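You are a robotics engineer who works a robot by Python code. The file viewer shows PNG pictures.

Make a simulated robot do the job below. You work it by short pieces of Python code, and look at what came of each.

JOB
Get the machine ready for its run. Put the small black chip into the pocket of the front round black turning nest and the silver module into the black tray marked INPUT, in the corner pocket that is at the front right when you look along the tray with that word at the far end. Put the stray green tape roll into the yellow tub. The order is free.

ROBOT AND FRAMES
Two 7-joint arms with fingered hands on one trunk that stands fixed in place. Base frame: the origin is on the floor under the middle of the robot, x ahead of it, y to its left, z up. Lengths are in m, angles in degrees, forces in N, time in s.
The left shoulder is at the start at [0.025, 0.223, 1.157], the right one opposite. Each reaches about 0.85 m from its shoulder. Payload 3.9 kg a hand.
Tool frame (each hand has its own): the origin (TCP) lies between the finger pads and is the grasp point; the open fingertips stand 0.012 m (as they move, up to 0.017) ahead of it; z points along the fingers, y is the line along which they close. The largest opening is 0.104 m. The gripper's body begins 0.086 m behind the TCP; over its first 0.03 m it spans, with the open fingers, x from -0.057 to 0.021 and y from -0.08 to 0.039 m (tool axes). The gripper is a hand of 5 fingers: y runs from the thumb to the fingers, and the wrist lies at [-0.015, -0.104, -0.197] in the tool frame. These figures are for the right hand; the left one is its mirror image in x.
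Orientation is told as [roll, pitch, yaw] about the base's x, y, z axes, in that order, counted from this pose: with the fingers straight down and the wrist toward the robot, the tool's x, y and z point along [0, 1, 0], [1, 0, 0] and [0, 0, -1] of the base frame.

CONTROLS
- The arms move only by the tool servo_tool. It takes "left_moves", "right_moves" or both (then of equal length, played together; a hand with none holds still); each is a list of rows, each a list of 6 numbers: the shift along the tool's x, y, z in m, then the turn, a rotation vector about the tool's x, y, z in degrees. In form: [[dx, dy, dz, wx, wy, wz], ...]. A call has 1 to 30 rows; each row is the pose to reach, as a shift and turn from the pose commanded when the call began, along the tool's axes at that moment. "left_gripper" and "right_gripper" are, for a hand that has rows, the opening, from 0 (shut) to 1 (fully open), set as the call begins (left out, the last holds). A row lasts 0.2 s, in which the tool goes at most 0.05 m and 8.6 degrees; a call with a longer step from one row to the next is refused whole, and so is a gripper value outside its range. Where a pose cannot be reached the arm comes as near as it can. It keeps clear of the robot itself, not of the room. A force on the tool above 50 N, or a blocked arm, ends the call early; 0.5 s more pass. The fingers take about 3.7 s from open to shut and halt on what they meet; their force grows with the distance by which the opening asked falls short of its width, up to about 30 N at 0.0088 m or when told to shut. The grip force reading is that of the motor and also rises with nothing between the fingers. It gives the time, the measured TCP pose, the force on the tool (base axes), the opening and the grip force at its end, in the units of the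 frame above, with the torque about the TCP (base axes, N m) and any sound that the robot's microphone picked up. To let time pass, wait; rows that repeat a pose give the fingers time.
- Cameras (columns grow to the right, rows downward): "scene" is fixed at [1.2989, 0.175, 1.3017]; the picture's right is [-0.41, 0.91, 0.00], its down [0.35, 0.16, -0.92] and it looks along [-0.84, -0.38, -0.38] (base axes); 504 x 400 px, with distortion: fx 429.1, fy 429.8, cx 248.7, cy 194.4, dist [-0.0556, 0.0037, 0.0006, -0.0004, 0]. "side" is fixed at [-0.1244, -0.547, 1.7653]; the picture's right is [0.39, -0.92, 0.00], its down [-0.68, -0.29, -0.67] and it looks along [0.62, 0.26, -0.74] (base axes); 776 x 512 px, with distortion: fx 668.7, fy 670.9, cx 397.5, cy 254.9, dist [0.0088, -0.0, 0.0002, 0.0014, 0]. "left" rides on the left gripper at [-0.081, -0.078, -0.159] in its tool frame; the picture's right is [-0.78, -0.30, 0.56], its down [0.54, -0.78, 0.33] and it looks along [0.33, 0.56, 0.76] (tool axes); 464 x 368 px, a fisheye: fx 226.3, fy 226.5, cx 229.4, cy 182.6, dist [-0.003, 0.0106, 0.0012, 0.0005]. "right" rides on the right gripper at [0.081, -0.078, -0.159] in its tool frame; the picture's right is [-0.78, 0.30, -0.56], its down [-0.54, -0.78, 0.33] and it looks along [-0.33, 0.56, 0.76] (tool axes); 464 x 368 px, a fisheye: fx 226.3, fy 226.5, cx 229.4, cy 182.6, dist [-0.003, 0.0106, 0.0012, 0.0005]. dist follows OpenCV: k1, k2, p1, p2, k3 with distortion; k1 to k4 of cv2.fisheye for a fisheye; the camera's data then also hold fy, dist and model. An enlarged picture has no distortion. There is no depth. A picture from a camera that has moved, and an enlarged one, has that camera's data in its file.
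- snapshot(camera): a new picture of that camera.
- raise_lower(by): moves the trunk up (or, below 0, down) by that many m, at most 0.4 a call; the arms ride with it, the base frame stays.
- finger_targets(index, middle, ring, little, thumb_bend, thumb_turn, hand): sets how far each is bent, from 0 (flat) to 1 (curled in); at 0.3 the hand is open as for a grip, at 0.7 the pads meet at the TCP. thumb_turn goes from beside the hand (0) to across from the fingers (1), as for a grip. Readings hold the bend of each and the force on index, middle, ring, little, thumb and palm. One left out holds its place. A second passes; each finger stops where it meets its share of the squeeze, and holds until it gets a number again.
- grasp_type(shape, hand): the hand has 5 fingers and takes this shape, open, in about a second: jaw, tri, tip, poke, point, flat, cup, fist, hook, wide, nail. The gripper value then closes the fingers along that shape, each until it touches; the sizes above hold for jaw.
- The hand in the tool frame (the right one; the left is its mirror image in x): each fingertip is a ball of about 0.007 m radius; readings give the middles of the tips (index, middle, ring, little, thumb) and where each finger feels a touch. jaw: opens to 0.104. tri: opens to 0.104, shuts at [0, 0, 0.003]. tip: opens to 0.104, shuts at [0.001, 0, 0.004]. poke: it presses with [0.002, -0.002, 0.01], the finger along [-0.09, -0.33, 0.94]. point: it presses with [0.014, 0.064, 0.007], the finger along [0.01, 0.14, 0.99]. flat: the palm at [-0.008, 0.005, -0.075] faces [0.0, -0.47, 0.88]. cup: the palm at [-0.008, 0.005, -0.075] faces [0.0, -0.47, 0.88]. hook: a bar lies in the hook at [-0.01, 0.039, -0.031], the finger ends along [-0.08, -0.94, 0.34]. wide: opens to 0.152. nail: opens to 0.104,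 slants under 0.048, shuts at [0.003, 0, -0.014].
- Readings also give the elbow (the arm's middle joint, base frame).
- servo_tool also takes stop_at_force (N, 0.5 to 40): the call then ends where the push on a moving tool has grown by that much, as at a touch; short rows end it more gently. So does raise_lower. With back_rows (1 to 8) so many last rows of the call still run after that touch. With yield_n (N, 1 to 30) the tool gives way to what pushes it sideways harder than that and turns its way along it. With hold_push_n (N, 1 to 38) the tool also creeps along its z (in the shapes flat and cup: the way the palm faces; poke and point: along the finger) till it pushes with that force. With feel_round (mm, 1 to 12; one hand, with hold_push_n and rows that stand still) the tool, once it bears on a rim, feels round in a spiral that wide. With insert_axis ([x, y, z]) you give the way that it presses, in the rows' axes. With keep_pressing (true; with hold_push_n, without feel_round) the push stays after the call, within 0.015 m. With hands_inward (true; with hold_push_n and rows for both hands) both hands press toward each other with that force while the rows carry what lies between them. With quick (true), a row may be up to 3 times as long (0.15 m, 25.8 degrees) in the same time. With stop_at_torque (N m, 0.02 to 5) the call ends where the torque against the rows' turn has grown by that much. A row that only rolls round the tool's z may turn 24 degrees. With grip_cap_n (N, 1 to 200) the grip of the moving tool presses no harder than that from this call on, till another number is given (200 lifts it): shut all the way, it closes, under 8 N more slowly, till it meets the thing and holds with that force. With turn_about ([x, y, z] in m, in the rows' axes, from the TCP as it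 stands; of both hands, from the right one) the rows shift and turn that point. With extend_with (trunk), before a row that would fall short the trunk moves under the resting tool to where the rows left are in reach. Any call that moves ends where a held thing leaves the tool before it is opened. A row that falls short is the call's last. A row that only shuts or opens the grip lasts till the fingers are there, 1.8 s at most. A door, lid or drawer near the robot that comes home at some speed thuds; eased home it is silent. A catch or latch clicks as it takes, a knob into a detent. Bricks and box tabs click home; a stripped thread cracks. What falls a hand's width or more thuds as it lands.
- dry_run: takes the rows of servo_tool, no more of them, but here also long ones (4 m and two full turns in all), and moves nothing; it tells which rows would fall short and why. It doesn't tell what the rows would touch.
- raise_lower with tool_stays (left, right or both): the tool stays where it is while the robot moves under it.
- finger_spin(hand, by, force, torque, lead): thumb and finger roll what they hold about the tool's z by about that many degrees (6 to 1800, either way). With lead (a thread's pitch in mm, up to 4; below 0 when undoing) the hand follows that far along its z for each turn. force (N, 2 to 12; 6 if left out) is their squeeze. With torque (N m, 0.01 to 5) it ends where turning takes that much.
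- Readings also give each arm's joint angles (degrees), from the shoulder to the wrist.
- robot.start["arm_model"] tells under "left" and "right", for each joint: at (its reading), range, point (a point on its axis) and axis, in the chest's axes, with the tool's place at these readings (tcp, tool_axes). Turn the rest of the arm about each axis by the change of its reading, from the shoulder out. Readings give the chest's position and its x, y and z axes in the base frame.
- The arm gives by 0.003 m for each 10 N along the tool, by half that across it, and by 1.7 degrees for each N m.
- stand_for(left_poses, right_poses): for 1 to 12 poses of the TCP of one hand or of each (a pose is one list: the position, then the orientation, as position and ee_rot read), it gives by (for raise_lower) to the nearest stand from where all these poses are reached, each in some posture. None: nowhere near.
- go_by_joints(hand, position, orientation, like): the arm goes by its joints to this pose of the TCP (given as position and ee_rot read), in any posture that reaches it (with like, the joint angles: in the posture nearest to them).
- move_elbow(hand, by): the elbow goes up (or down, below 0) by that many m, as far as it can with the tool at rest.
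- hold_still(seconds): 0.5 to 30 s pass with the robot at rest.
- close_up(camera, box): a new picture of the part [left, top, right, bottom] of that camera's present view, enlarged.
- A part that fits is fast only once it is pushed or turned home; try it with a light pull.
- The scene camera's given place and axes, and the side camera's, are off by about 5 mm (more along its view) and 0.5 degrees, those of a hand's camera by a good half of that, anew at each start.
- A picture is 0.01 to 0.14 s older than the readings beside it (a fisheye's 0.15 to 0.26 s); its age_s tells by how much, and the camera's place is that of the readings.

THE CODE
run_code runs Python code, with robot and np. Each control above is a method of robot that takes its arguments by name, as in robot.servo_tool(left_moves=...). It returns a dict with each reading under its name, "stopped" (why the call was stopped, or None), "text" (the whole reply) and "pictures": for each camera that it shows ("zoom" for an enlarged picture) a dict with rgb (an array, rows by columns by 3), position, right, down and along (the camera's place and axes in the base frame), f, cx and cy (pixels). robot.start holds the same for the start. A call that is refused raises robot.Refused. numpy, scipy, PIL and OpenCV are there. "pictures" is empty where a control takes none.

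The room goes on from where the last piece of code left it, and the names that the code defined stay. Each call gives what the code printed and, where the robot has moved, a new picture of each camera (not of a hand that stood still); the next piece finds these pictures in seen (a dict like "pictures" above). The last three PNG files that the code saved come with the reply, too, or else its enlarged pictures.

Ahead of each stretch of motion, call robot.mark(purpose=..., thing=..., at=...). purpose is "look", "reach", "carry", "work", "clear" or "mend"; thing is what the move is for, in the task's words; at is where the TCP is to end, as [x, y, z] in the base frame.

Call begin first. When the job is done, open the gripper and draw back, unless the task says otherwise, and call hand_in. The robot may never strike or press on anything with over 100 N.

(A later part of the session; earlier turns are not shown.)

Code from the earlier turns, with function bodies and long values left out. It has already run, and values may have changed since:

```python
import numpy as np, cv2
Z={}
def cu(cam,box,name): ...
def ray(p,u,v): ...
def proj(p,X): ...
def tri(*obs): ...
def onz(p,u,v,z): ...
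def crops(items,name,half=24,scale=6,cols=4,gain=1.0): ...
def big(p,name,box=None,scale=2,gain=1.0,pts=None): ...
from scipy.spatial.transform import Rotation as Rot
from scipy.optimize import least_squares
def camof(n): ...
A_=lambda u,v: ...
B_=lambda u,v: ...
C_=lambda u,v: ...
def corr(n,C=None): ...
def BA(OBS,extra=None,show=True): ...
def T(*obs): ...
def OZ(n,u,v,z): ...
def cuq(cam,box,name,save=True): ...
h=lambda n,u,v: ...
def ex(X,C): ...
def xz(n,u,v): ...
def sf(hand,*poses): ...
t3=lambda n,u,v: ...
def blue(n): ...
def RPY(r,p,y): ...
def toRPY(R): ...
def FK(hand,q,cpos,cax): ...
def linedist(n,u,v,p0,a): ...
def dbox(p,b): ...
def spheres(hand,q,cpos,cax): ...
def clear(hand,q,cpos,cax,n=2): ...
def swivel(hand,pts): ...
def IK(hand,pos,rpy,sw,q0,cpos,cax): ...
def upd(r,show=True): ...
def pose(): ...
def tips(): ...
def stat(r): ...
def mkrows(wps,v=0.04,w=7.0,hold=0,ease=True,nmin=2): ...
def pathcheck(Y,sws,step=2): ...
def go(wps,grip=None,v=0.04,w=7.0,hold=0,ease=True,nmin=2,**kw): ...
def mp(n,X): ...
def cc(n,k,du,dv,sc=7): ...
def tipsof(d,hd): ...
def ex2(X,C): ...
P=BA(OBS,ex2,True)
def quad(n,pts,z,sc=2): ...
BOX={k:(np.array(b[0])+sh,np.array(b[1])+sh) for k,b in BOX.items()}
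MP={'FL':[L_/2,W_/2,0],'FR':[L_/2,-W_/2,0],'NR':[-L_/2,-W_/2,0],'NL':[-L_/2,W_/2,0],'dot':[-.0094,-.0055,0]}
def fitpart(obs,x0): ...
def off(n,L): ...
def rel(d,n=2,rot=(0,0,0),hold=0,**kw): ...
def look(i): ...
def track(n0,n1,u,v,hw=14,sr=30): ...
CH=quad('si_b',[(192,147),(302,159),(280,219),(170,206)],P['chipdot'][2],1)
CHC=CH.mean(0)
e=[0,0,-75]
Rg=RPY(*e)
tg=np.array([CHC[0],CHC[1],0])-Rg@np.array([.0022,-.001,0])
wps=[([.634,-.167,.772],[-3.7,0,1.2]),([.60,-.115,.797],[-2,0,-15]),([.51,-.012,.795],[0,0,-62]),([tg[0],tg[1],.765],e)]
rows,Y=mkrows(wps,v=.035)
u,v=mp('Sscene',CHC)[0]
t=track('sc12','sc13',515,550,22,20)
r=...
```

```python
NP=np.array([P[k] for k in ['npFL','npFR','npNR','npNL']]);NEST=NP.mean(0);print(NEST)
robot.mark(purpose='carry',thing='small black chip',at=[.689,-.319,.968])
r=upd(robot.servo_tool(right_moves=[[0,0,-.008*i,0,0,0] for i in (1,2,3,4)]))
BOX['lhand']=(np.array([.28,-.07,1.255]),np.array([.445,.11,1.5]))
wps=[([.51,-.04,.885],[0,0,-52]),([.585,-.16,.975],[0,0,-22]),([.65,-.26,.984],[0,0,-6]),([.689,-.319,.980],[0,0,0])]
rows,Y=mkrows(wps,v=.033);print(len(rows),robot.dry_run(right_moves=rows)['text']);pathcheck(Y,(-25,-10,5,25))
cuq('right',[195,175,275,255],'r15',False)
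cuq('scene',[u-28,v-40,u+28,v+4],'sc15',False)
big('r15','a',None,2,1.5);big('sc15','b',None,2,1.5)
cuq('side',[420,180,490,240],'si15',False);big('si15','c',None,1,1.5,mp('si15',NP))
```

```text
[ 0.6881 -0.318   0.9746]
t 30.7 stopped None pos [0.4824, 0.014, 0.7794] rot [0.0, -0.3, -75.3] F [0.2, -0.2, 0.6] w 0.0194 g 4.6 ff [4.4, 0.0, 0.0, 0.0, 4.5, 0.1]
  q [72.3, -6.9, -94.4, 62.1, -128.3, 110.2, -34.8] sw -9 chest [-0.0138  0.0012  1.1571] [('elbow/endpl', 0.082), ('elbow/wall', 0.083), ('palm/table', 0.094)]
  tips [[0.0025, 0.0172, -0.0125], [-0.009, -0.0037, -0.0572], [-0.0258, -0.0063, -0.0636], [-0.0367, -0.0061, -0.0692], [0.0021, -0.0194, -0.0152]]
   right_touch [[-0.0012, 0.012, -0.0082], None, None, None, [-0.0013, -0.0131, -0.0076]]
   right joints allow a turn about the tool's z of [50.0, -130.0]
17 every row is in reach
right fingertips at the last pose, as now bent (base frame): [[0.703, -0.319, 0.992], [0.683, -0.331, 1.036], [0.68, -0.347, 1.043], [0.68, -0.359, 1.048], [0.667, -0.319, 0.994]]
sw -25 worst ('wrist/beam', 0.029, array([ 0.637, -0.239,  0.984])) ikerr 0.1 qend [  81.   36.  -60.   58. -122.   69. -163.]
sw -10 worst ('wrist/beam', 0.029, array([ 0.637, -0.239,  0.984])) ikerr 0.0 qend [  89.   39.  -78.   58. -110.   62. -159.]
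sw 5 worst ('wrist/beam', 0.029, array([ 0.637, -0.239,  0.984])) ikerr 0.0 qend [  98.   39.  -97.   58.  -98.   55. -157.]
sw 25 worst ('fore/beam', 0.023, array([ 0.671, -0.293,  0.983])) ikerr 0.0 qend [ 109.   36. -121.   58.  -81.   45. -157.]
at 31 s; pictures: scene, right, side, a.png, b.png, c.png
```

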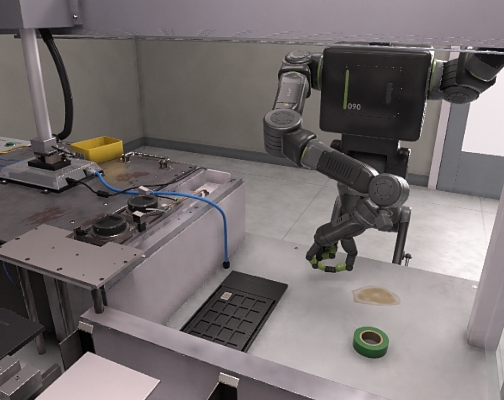

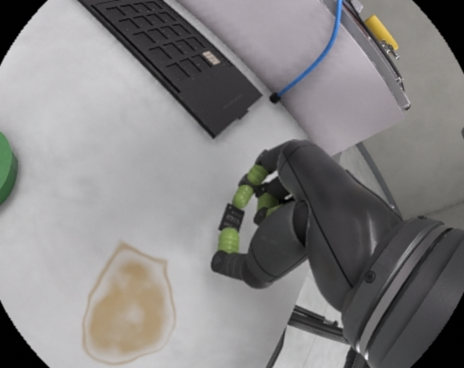

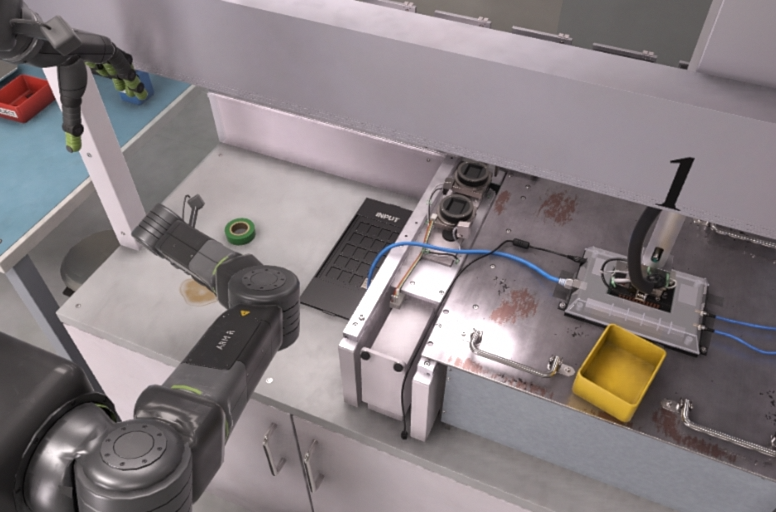

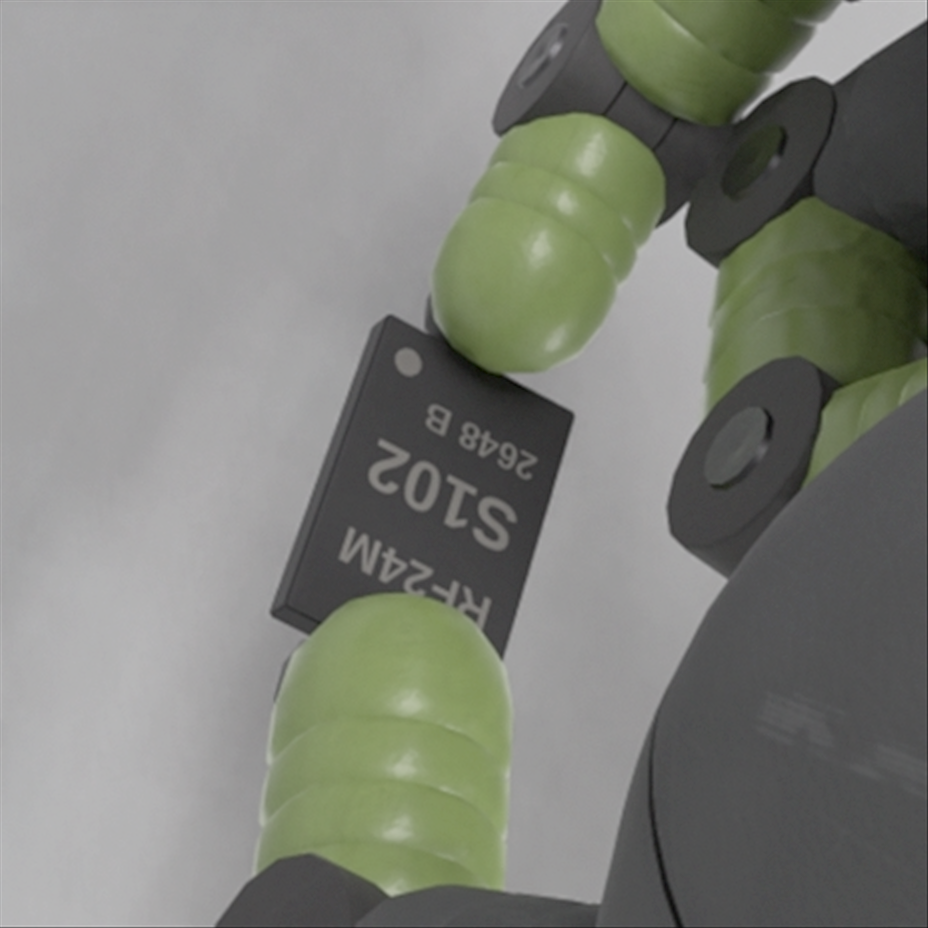

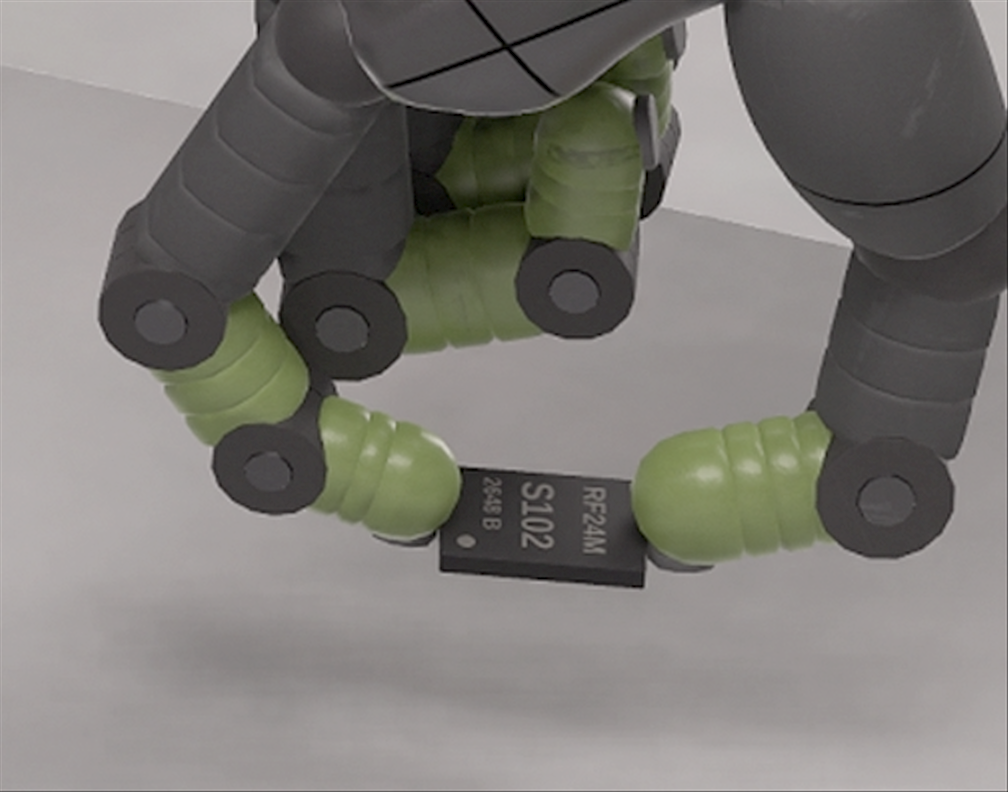

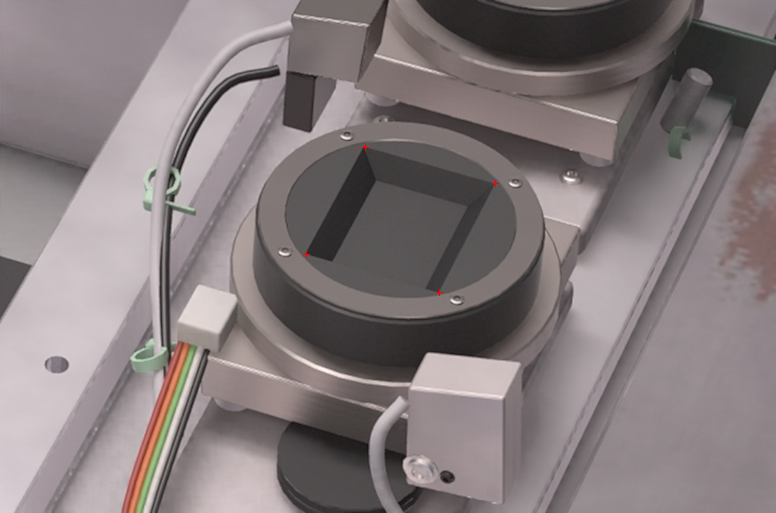

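```python
MP['dot2']=[.0094,.0055,0]
x,pt,Rt=fitpart([('r15','FL',391,314),('r15','FR',577,414),('r15','NL',284,603),('r15','NLb',270,614),('r15','dot2',407,362),('sc15','dot2',465,541),('sc15','FLb',439,571),('sc15','NLb',644,588),('sc15','FL',440,552),('sc15','NL',646,568)],[.483,.014,.787,-8,0,-75])
yaw=-Rot.from_matrix(RPY(0,0,0)@Rt).as_euler('xyz',degrees=True)[2]
e=[0,0,float(np.clip(yaw,-3,3))];Rg=RPY(*e);tg=np.array([NEST[0],NEST[1],0.988])-Rg@pt;print(e,tg)
wps[-1]=(tg,e)
r=go(wps,v=.033)
def lookn(i):
    cuq('right',[180,165,280,265],f'r{i}',False)
    u,v=mp('Sscene',NEST)[0];cuq('scene',[u-28,v-28,u+28,v+16],f'sc{i}',False)
    cuq('side',[425,180,485,235],f'si{i}',False)
    NS=np.array([P[k] for k in ['nsFL','nsFR','nsNR','nsNL']])
    for n,f,s in((f'r{i}','a',2),(f'sc{i}','b',2),(f'si{i}','c',1)): big(n,f,None,s,1.7,mp(n,np.vstack([NP,NS])))
lookn(16)
```

```text
part [  0.4825   0.0142   0.7888 -10.8018   2.0786 -76.5551] res [-1.5  0.3 -0.5 -0.4 -0.4  0.1 -1.4  0.9  0.8  1.  -0.6 -1.6 -0.6 -0.7 -0.8 -1.6 -0.7 -0.1 -1.2 -0.6] in tool [ 0.0001 -0.0002 -0.0094]
[0, 0, 1.2553154003352793] [ 0.6883 -0.3181  0.9786]
t 35.2 stopped None pos [0.6839, -0.3218, 0.9765] rot [0.2, 0.0, 1.1] F [0.0, -0.6, -0.8] w 0.0196 g 4.9 ff [5.4, 0.0, 0.1, 0.0, 5.2, 0.1]
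  q [97.2, 40.5, -94.7, 60.2, -99.7, 55.0, -157.2] sw 3 chest [-0.014  -0.0019  1.1592] [('wrist/beam', 0.044), ('fore/beam', 0.044), ('flange/beam', 0.056)]
  tips [[0.0031, 0.0165, -0.0141], [-0.009, -0.0037, -0.0572], [-0.0248, -0.0046, -0.0633], [-0.0367, -0.0061, -0.0692], [0.0029, -0.0183, -0.0133]]
   right_touch [[-0.0025, 0.0115, -0.0082], None, None, None, [-0.0011, -0.0142, -0.0072]]
   right joints allow a turn about the tool's z of [80.0, 0.0]
at 35 s; pictures: scene, right, side, a.png, b.png, c.png
```

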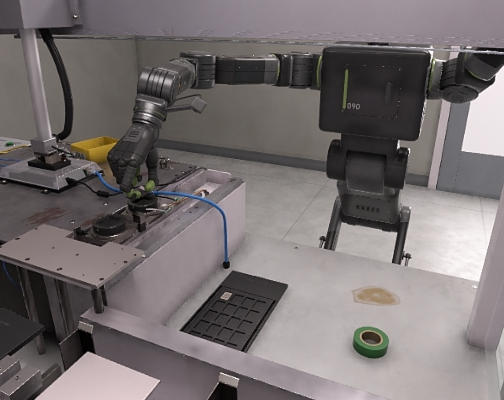

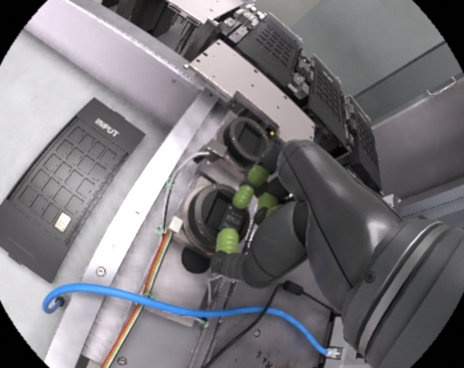

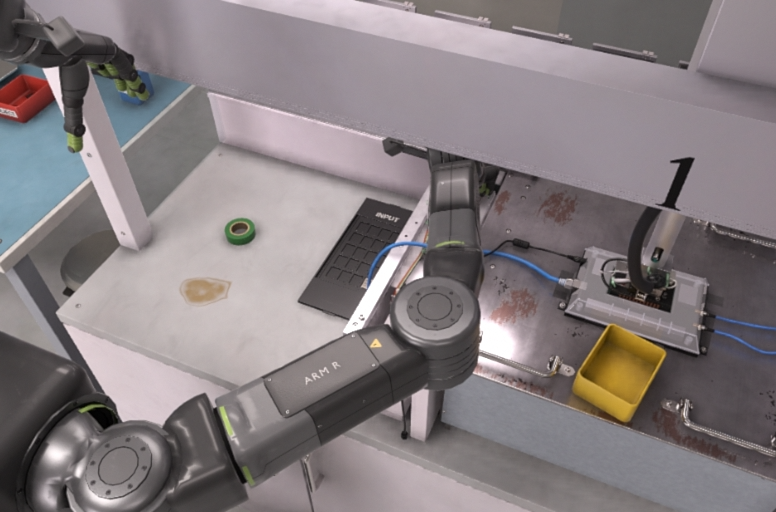

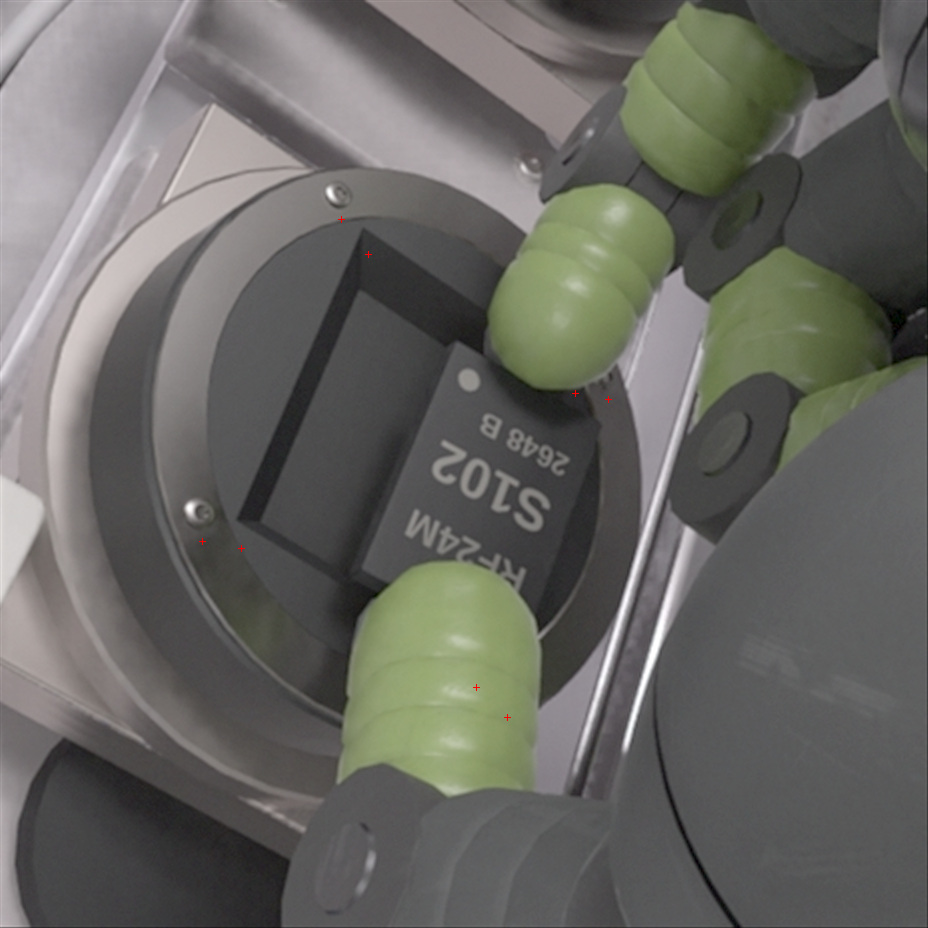

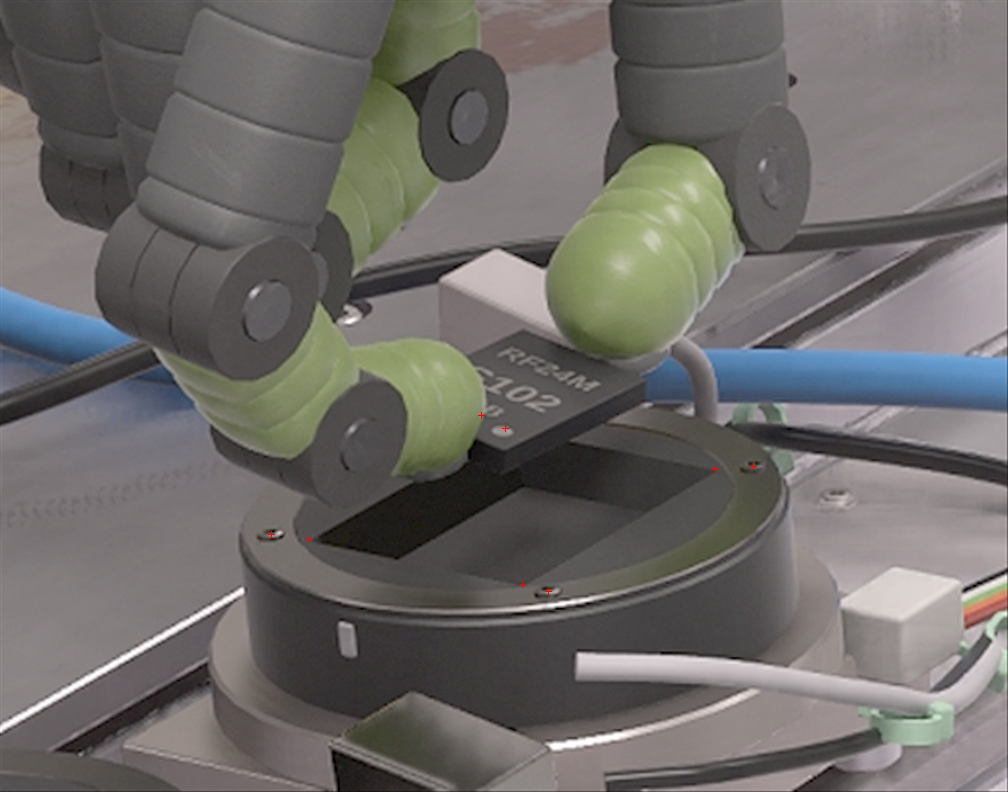

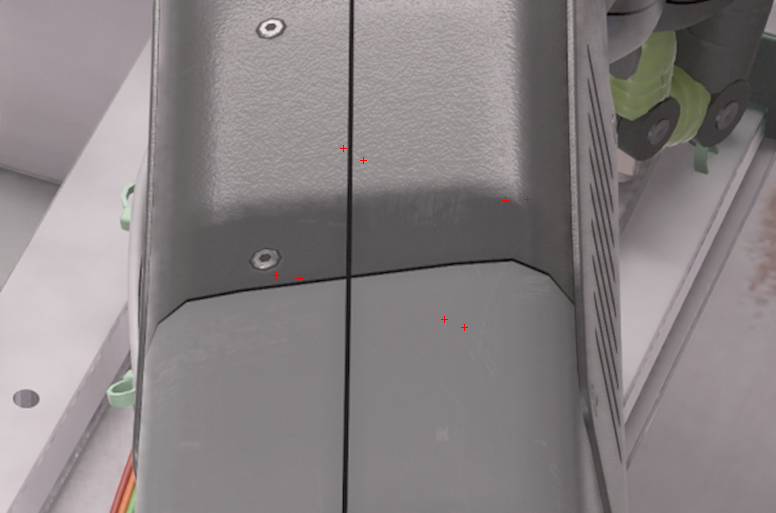

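```python
def localfix(n,L):
    p0=np.array(Z[n].get('pos0',Z[n]['position']),float);Z[n]['pos0']=p0
    def f(t):
        Z[n]['position']=p0+t/1000
        return np.concatenate([mp(n,X)[0]-[u/2,v/2] for X,u,v in L]+[t/1.5])
    s=least_squares(f,np.zeros(3));f(s.x);print(n,'shift',s.x,np.round(s.fun[:-3],1))
localfix('r16',[(P['nsFL'],338,195),(P['nsNL'],200,512),(P['npFL'],364,229),(P['npNL'],238,520),(P['nbFL'],360,290)])
ob=[('r16','FL',455,341),('r16','FR',604,424),('r16','NL',360,568),('r16','dot2',469,379),('sc16','NL',646,379),('sc16','NR',524,329),('sc16','FL',505,453),('sc16','FLb',501,476),('sc16','dot2',503,430)]
x,pt,Rt=fitpart(ob,[.684,-.322,.986,-8,0,0])
Rm=Rot.from_euler('xyz',x[3:],degrees=True).as_matrix()
B=np.array([(Rm@np.array(MP[k])+x[:3]-NEST) for k in('FLb','FRb','NRb','NLb')]);print(B*1000,B.mean(0)*1000)
print([(P[k]-NEST)*1000 for k in('nbFL','nbFR','nbNR')],(OZ('r16',261/2,522/2,P['nbFL'][2])-NEST)*1000)
```

```text
r16 shift [-2.1478 -1.367  -0.1502] [-0.1 -0.2 -0.2  0.3  0.6  0.4  0.1  0.  -0.5 -0.3]
part [  0.6817  -0.3216   0.9851 -11.1332  -2.5227  -0.8072] res [ 0.   0.  -1.5 -1.2 -0.3  0.3  0.2  0.8  0.4  0.3  0.1 -0.6 -0.6 -1.4  0.  -0.5 -1.3  1.2] in tool [ 0.0003 -0.0022 -0.0086]
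[[  6.2191   3.7295   6.4925]
 [  5.8486 -12.5545   9.6947]
 [-18.9249 -12.2055   8.6031]
 [-18.5544   4.0785   5.4009]] [-6.3529 -4.238   7.5478]
[array([13.517 , 10.0331, -4.6753]), array([13.6196, -9.7325, -4.725 ]), array([-12.8168,  -9.2158,  -4.4428])] [-14.0046  10.0552  -4.6753]
at 35 s; pictures: none, as the robot has not moved
```

```python
r=rel([.0062,.0044,-.0042],3)
lookn(17)
def refit(i,j,ob,lm):
    localfix(f'r{j}',[(X,*track(f'r{i}',f'r{j}',u,v,10,55)[:2]) for X,u,v in lm])
    o=[]
    for n,k,u,v in ob:
        n2=n.replace(str(i),str(j));t=track(n,n2,u,v,9,30);print(n2,k,np.round(t,2))
        if t[2]>.85:o.append((n2,k,t[0],t[1]))
    return o
ob17=refit(16,17,ob,[(P['nsFL'],338,195),(P['nsNL'],200,512),(P['npFL'],364,229),(P['npNL'],238,520)])
```

```text
t 36.2 stopped None pos [0.6927, -0.3167, 0.9719] rot [0.2, 0.0, 1.1] F [0.2, 1.1, -0.4] w 0.0196 g 4.8 ff [5.4, 0.1, 0.0, 0.0, 5.3, 0.0]
  q [96.6, 38.6, -94.5, 57.5, -99.3, 54.6, -158.0] sw 3 chest [-0.0139 -0.0019  1.1592] [('fore/beam', 0.048), ('wrist/beam', 0.051), ('flange/beam', 0.063)]
  tips [[0.0031, 0.0165, -0.0141], [-0.009, -0.0037, -0.0572], [-0.0248, -0.0046, -0.0633], [-0.0367, -0.0061, -0.0692], [0.0029, -0.0183, -0.0133]]
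   right_touch [[-0.0028, 0.0111, -0.0076], None, None, None, [0.0, -0.0144, -0.0067]]
   right joints allow a turn about the tool's z of [80.0, 0.0]
r17 shift [-3.1836 -2.0503  0.7151] [ 0.1 -0.4 -0.5  0.4  0.5  0.1 -0.   0. ]
r17 FL [456.36 343.31   0.88]
r17 FR [630.87 486.17   0.94]
r17 NL [359.98 567.98   0.98]
r17 dot2 [469.   379.13   1.  ]
sc17 NL [624.35 384.12   0.9 ]
sc17 NR [503.96 316.87   0.94]
sc17 FL [501.08 504.16   0.89]
sc17 FLb [502.23 515.95   0.52]
sc17 dot2 [520.51 483.21   0.7 ]
at 36 s; pictures: scene, right, side, a.png, b.png, c.png
```

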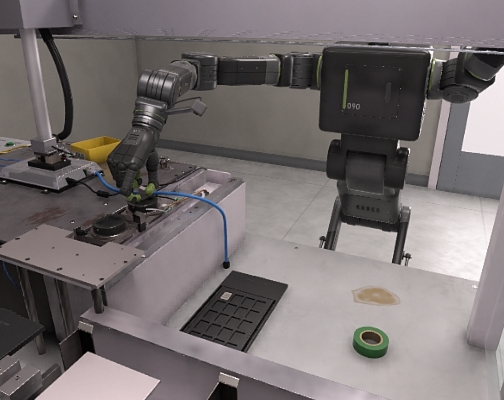

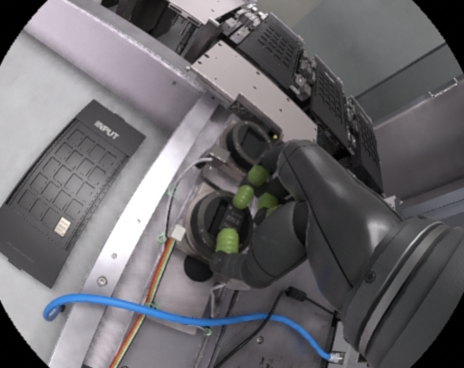

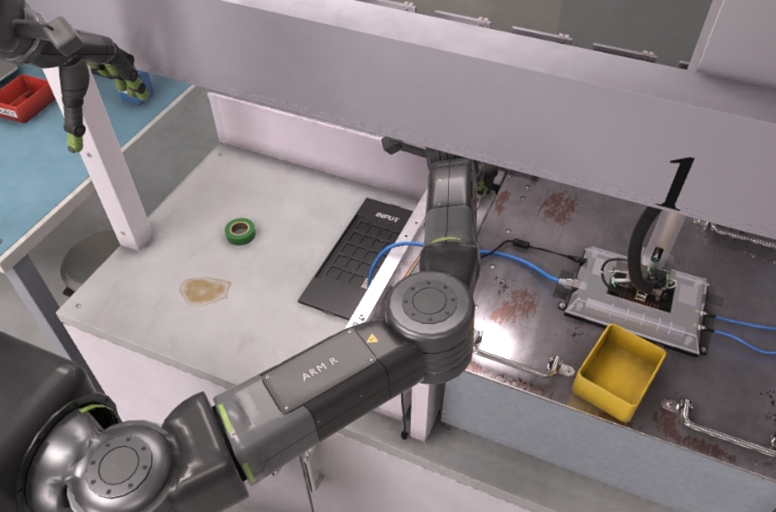

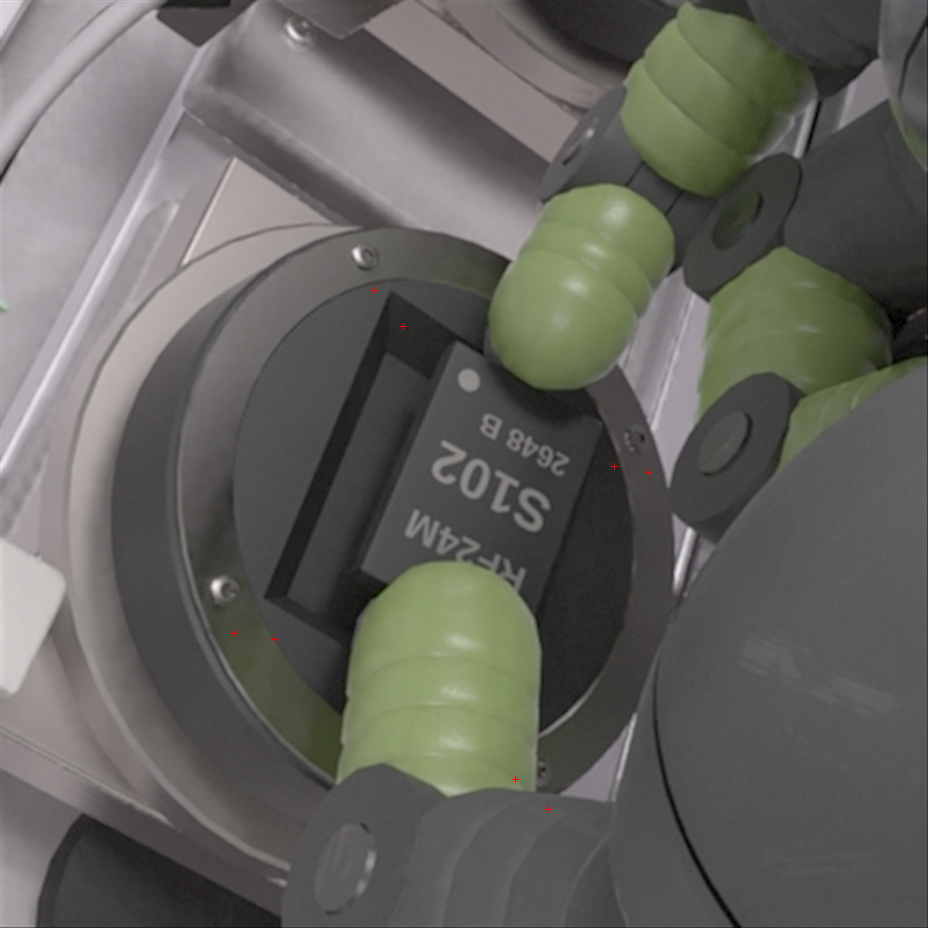

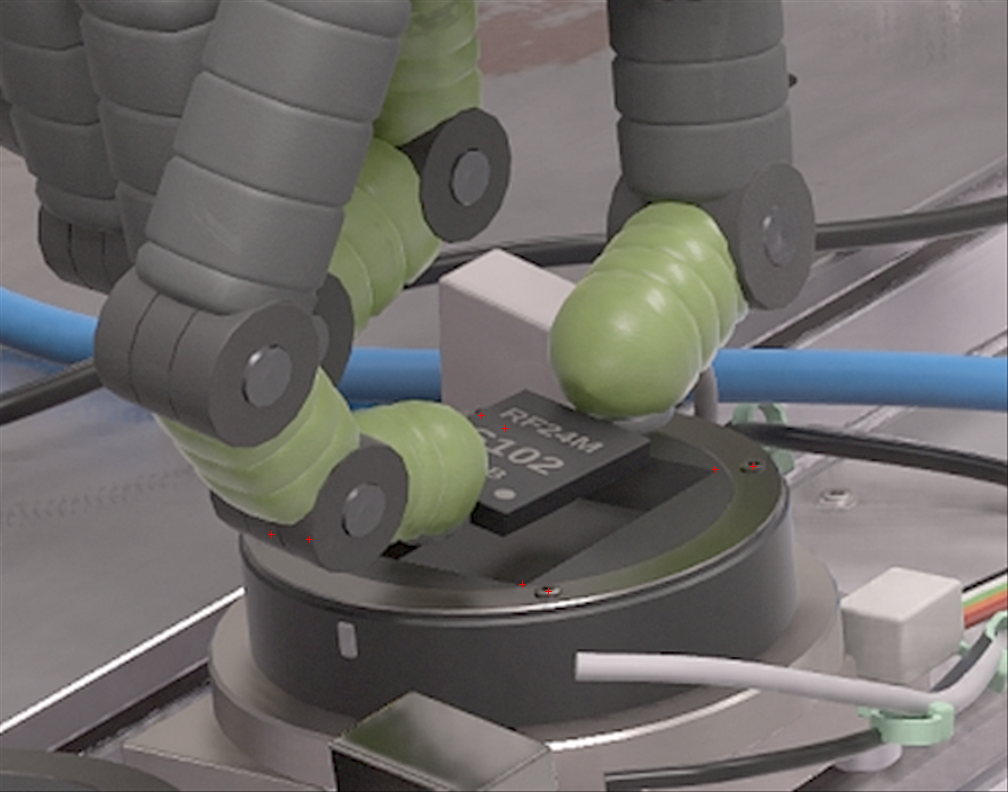

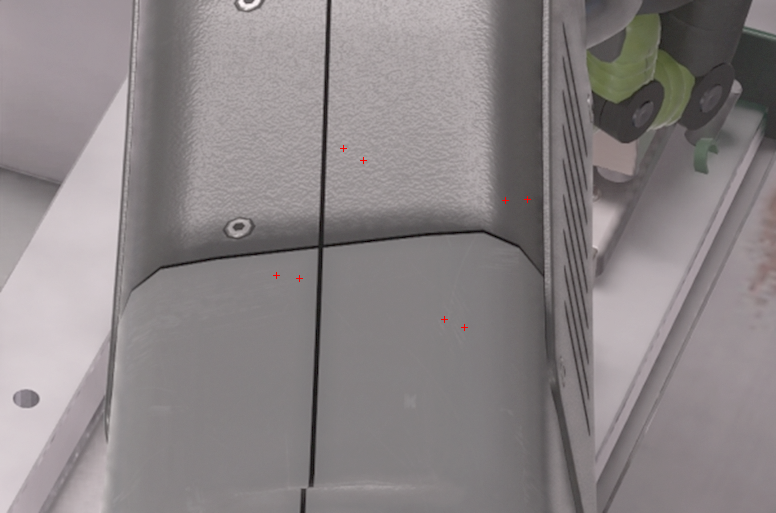

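```python
localfix('r17',[(P['nsFL'],365,257),(P['nsNL'],225,591),(P['npFL'],392,291),(P['npNL'],264,599),(P['nsFR'],636,438)])
ob=[('r17','FL',455,341),('r17','FR',604,424),('r17','NL',360,568),('r17','dot2',469,379),('sc17','NL',650,441),('sc17','NR',527,390),('sc17','FL',507,517),('sc17','FLb',503,539),('sc17','dot2',505.5,494.5)]
x,pt,Rt=fitpart(ob,x)
Rm=Rot.from_euler('xyz',x[3:],degrees=True).as_matrix()
B=np.array([(Rm@np.array(MP[k])+x[:3]-NEST) for k in('FLb','FRb','NRb','NLb')]);e=B.mean(0)-[-.0002,.0002,0];print(B*1000,e*1000)
if abs(e[0])<.0015 and abs(e[1])<.0015:
    p,R=pose()
    ds=[[-e[0],-e[1],-z] for z in (.001,.002,.003,.0037,.0044,.005)]
    r=upd(robot.servo_tool(right_moves=[list(map(float,R.T@np.array(d)))+[0,0,0] for d in ds],stop_at_force=2.0))
    lookn(18)
```

```text
r17 shift [-3.086  -2.073   0.7137] [-0.3 -0.5 -0.2  0.4  0.2  0.4 -0.  -0.3  0.4  0.2]
part [  0.6881  -0.3173   0.9813 -11.1902  -2.6904  -1.0281] res [-2.2 -0.1 -3.6 -0.9 -3.6  0.3 -2.2  0.8 -1.5 -0.7 -1.6 -1.6 -2.5 -2.7 -1.9 -1.3 -3.4 -0.6] in tool [-0.0005 -0.0046 -0.0094]
[[ 12.7016   7.9553   2.6873]
 [ 12.2582  -8.3238   5.9052]
 [-12.5104  -7.8793   4.7412]
 [-12.0671   8.3998   1.5232]] [ 0.2956 -0.162   3.7142]
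t 37.7 stopped None pos [0.6919, -0.3152, 0.9693] rot [0.2, -0.1, 1.1] F [-0.1, -0.3, -0.5] w 0.0196 g 5.1 ff [5.4, 0.0, 0.0, 0.0, 5.3, 0.0]
  q [96.3, 38.7, -94.6, 57.9, -99.7, 54.1, -157.6] sw 3 chest [-0.014  -0.0019  1.1592] [('fore/beam', 0.051), ('wrist/beam', 0.054), ('palm/nests', 0.066)]
  tips [[0.0031, 0.0165, -0.0141], [-0.009, -0.0037, -0.0572], [-0.0248, -0.0046, -0.0633], [-0.0367, -0.0061, -0.0692], [0.0029, -0.0183, -0.0133]]
   right_touch [[-0.0017, 0.0106, -0.0076], None, None, None, [-0.0006, -0.0142, -0.0073]]
   right joints allow a turn about the tool's z of [80.0, 0.0]
at 38 s; pictures: scene, right, side, a.png, b.png, c.png
```

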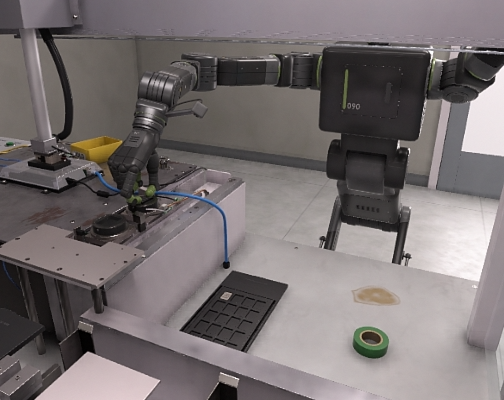

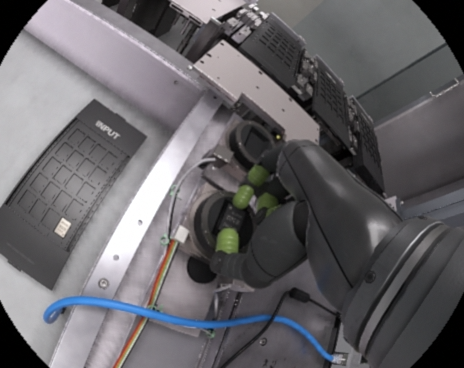

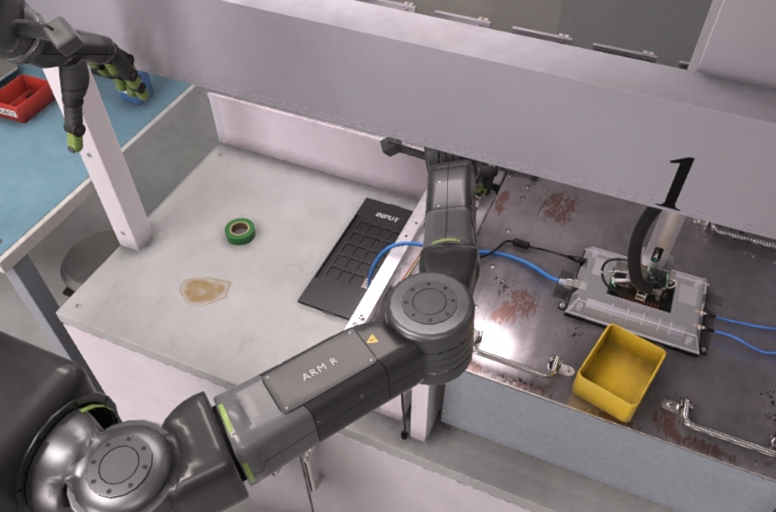

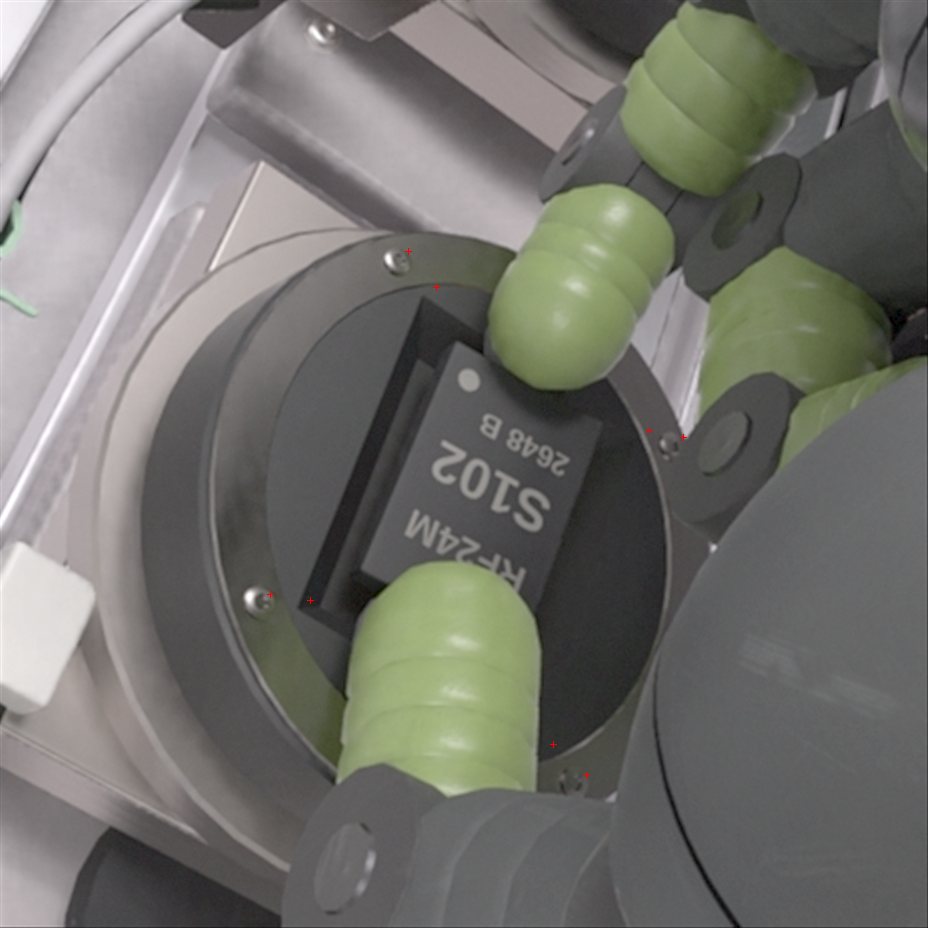

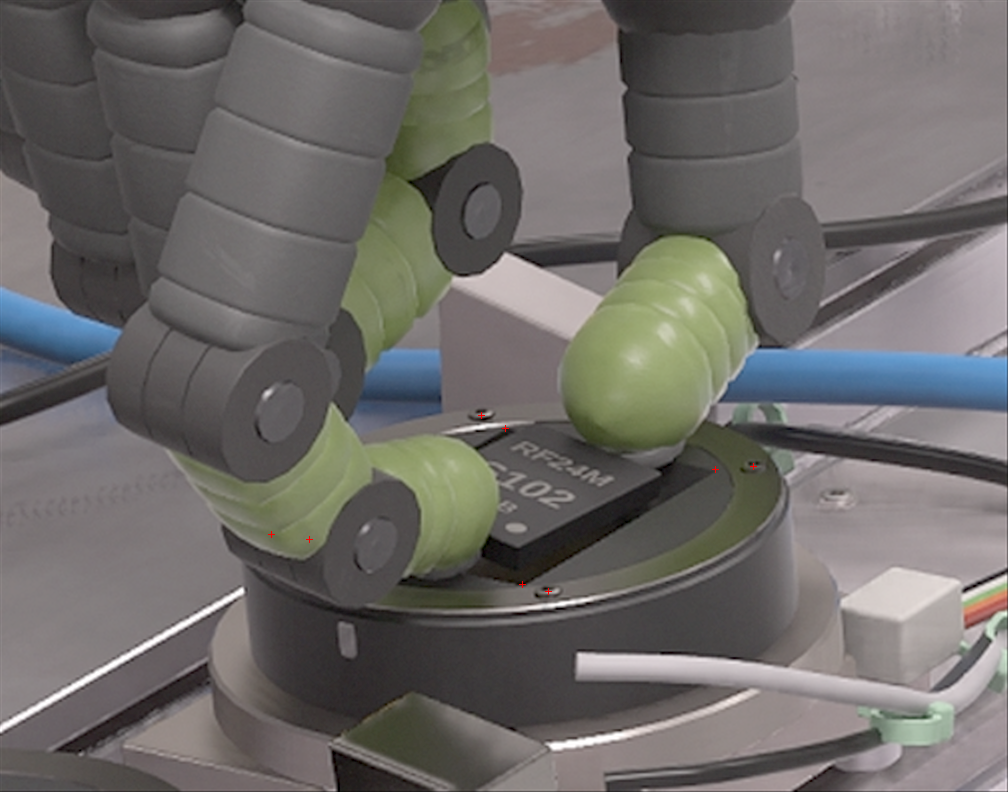

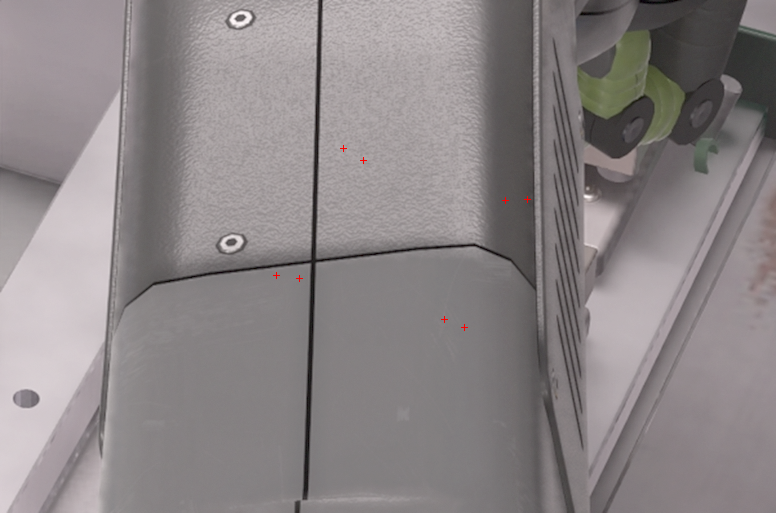

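```python
localfix('r18',[(P['nsFL'],397,262),(P['nsNL'],260,602),(P['npFL'],424,296),(P['npNL'],298,609),(P['nsFR'],670,444),(P['nsNR'],573,784)])
ob=[('r18','FL',455,341),('r18','FR',604,424),('r18','NL',360,568),('r18','dot2',469,379),('sc18','NL',661,474),('sc18','NR',538,423),('sc18','FL',518,549),('sc18','FLb',514,571),('sc18','dot2',516.5,526.5)]
x,pt,Rt=fitpart(ob,x)
Rm=Rot.from_euler('xyz',x[3:],degrees=True).as_matrix()
B=np.array([(Rm@np.array(MP[k])+x[:3]-NEST) for k in('FLb','FRb','NRb','NLb')]);e=B.mean(0)-[-.0002,.0002,0];print(B*1000,e*1000)
```

```text
r18 shift [ 0.5632 -0.0155  1.6893] [-0.2 -0.8 -0.8  0.4  0.5  0.4 -0.   0.1  0.7  0.7  0.1 -0.9]
part [  0.6888  -0.3155   0.9779 -10.7798  -2.86    -0.9844] res [-0.9 -0.4 -2.3 -0.9 -2.5  0.6 -0.9  0.7 -0.7 -0.6 -0.9 -1.1 -1.5 -2.  -0.8 -0.5 -2.4  0.2] in tool [-0.0003 -0.0031 -0.0086]
[[ 13.3544   9.7887  -0.604 ]
 [ 12.9194  -6.5133   2.4969]
 [-11.8461  -6.0878   1.2595]
 [-11.411   10.2142  -1.8414]] [0.9542 1.6504 0.3278]
at 38 s; pictures: none, as the robot has not moved
```

```python
p,R=pose()
ds=[[-.0008,-.0013,-z] for z in (0,.0004,.0008,.0012)]
r=upd(robot.servo_tool(right_moves=[list(map(float,R.T@np.array(d)))+[0,0,0] for d in ds],stop_at_force=2.0))
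lookn(19)
localfix('r19',[(X,*track('r18','r19',u,v,10,20)[:2]) for X,u,v in [(P['nsFL'],397,262),(P['nsNL'],260,602),(P['npFL'],424,296),(P['npNL'],298,609)]])
a=track('r18','r19',480,480,25,10);b=track('sc18','sc19',550,485,18,15);print(a,b)
ob19=[(n.replace('18','19'),k,u+(a[0]-480 if n[0]=='r' else b[0]-550),v+(a[1]-480 if n[0]=='r' else b[1]-485)) for n,k,u,v in ob]
x,pt,Rt=fitpart(ob19,x)
Rm=Rot.from_euler('xyz',x[3:],degrees=True).as_matrix()
B=np.array([(Rm@np.array(MP[k])+x[:3]-NEST) for k in('FLb','FRb','NRb','NLb')]);e=B.mean(0)-[-.0002,.0002,0];print(B*1000,e*1000)
```

```text
t 38.6 stopped None pos [0.692, -0.3173, 0.9683] rot [0.2, -0.1, 1.0] F [0.7, 0.2, 1.8] w 0.0191 g 4.9 ff [5.5, 0.0, 0.0, 0.0, 4.6, 0.0]
  q [96.1, 38.8, -94.6, 57.7, -99.6, 54.0, -157.9] sw 3 chest [-0.0141 -0.0019  1.1592] [('fore/beam', 0.052), ('wrist/beam', 0.055), ('palm/nests', 0.064)]
  tips [[0.0035, 0.0167, -0.0132], [-0.009, -0.0037, -0.0572], [-0.0248, -0.0046, -0.0633], [-0.0367, -0.0061, -0.0692], [0.0021, -0.0189, -0.014]]
   right_touch [[-0.0002, 0.012, -0.0066], None, None, None, [-0.0028, -0.0124, -0.0069]]
   right joints allow a turn about the tool's z of [80.0, 0.0]
r19 shift [-0.5589 -0.3708  0.7281] [-0.2 -0.7 -0.5  0.1  0.7  0.6  0.1 -0.1]
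(np.float64(481.31233924627304), np.float64(477.38413298130035), 0.8244184851646423) (np.float64(532.5626677274704), np.float64(490.18914300203323), 0.8067473769187927)
part [  0.6889  -0.3175   0.9768 -10.989   -2.9251  -0.8147] res [ 0.4 -0.1 -1.2 -1.1 -0.4  0.4  0.5  0.8  0.3  0.2  0.2 -0.5 -0.3 -1.3  0.4  0.2 -1.2  0.9] in tool [-0.0002 -0.0031 -0.0085]
[[ 13.503    7.8237  -1.6736]
 [ 13.1098  -8.4679   1.4866]
 [-11.6554  -8.1158   0.221 ]
 [-11.2622   8.1759  -2.9391]] [ 1.1238 -0.346  -0.7263]
at 39 s; pictures: scene, side, a.png, b.png, c.png
```

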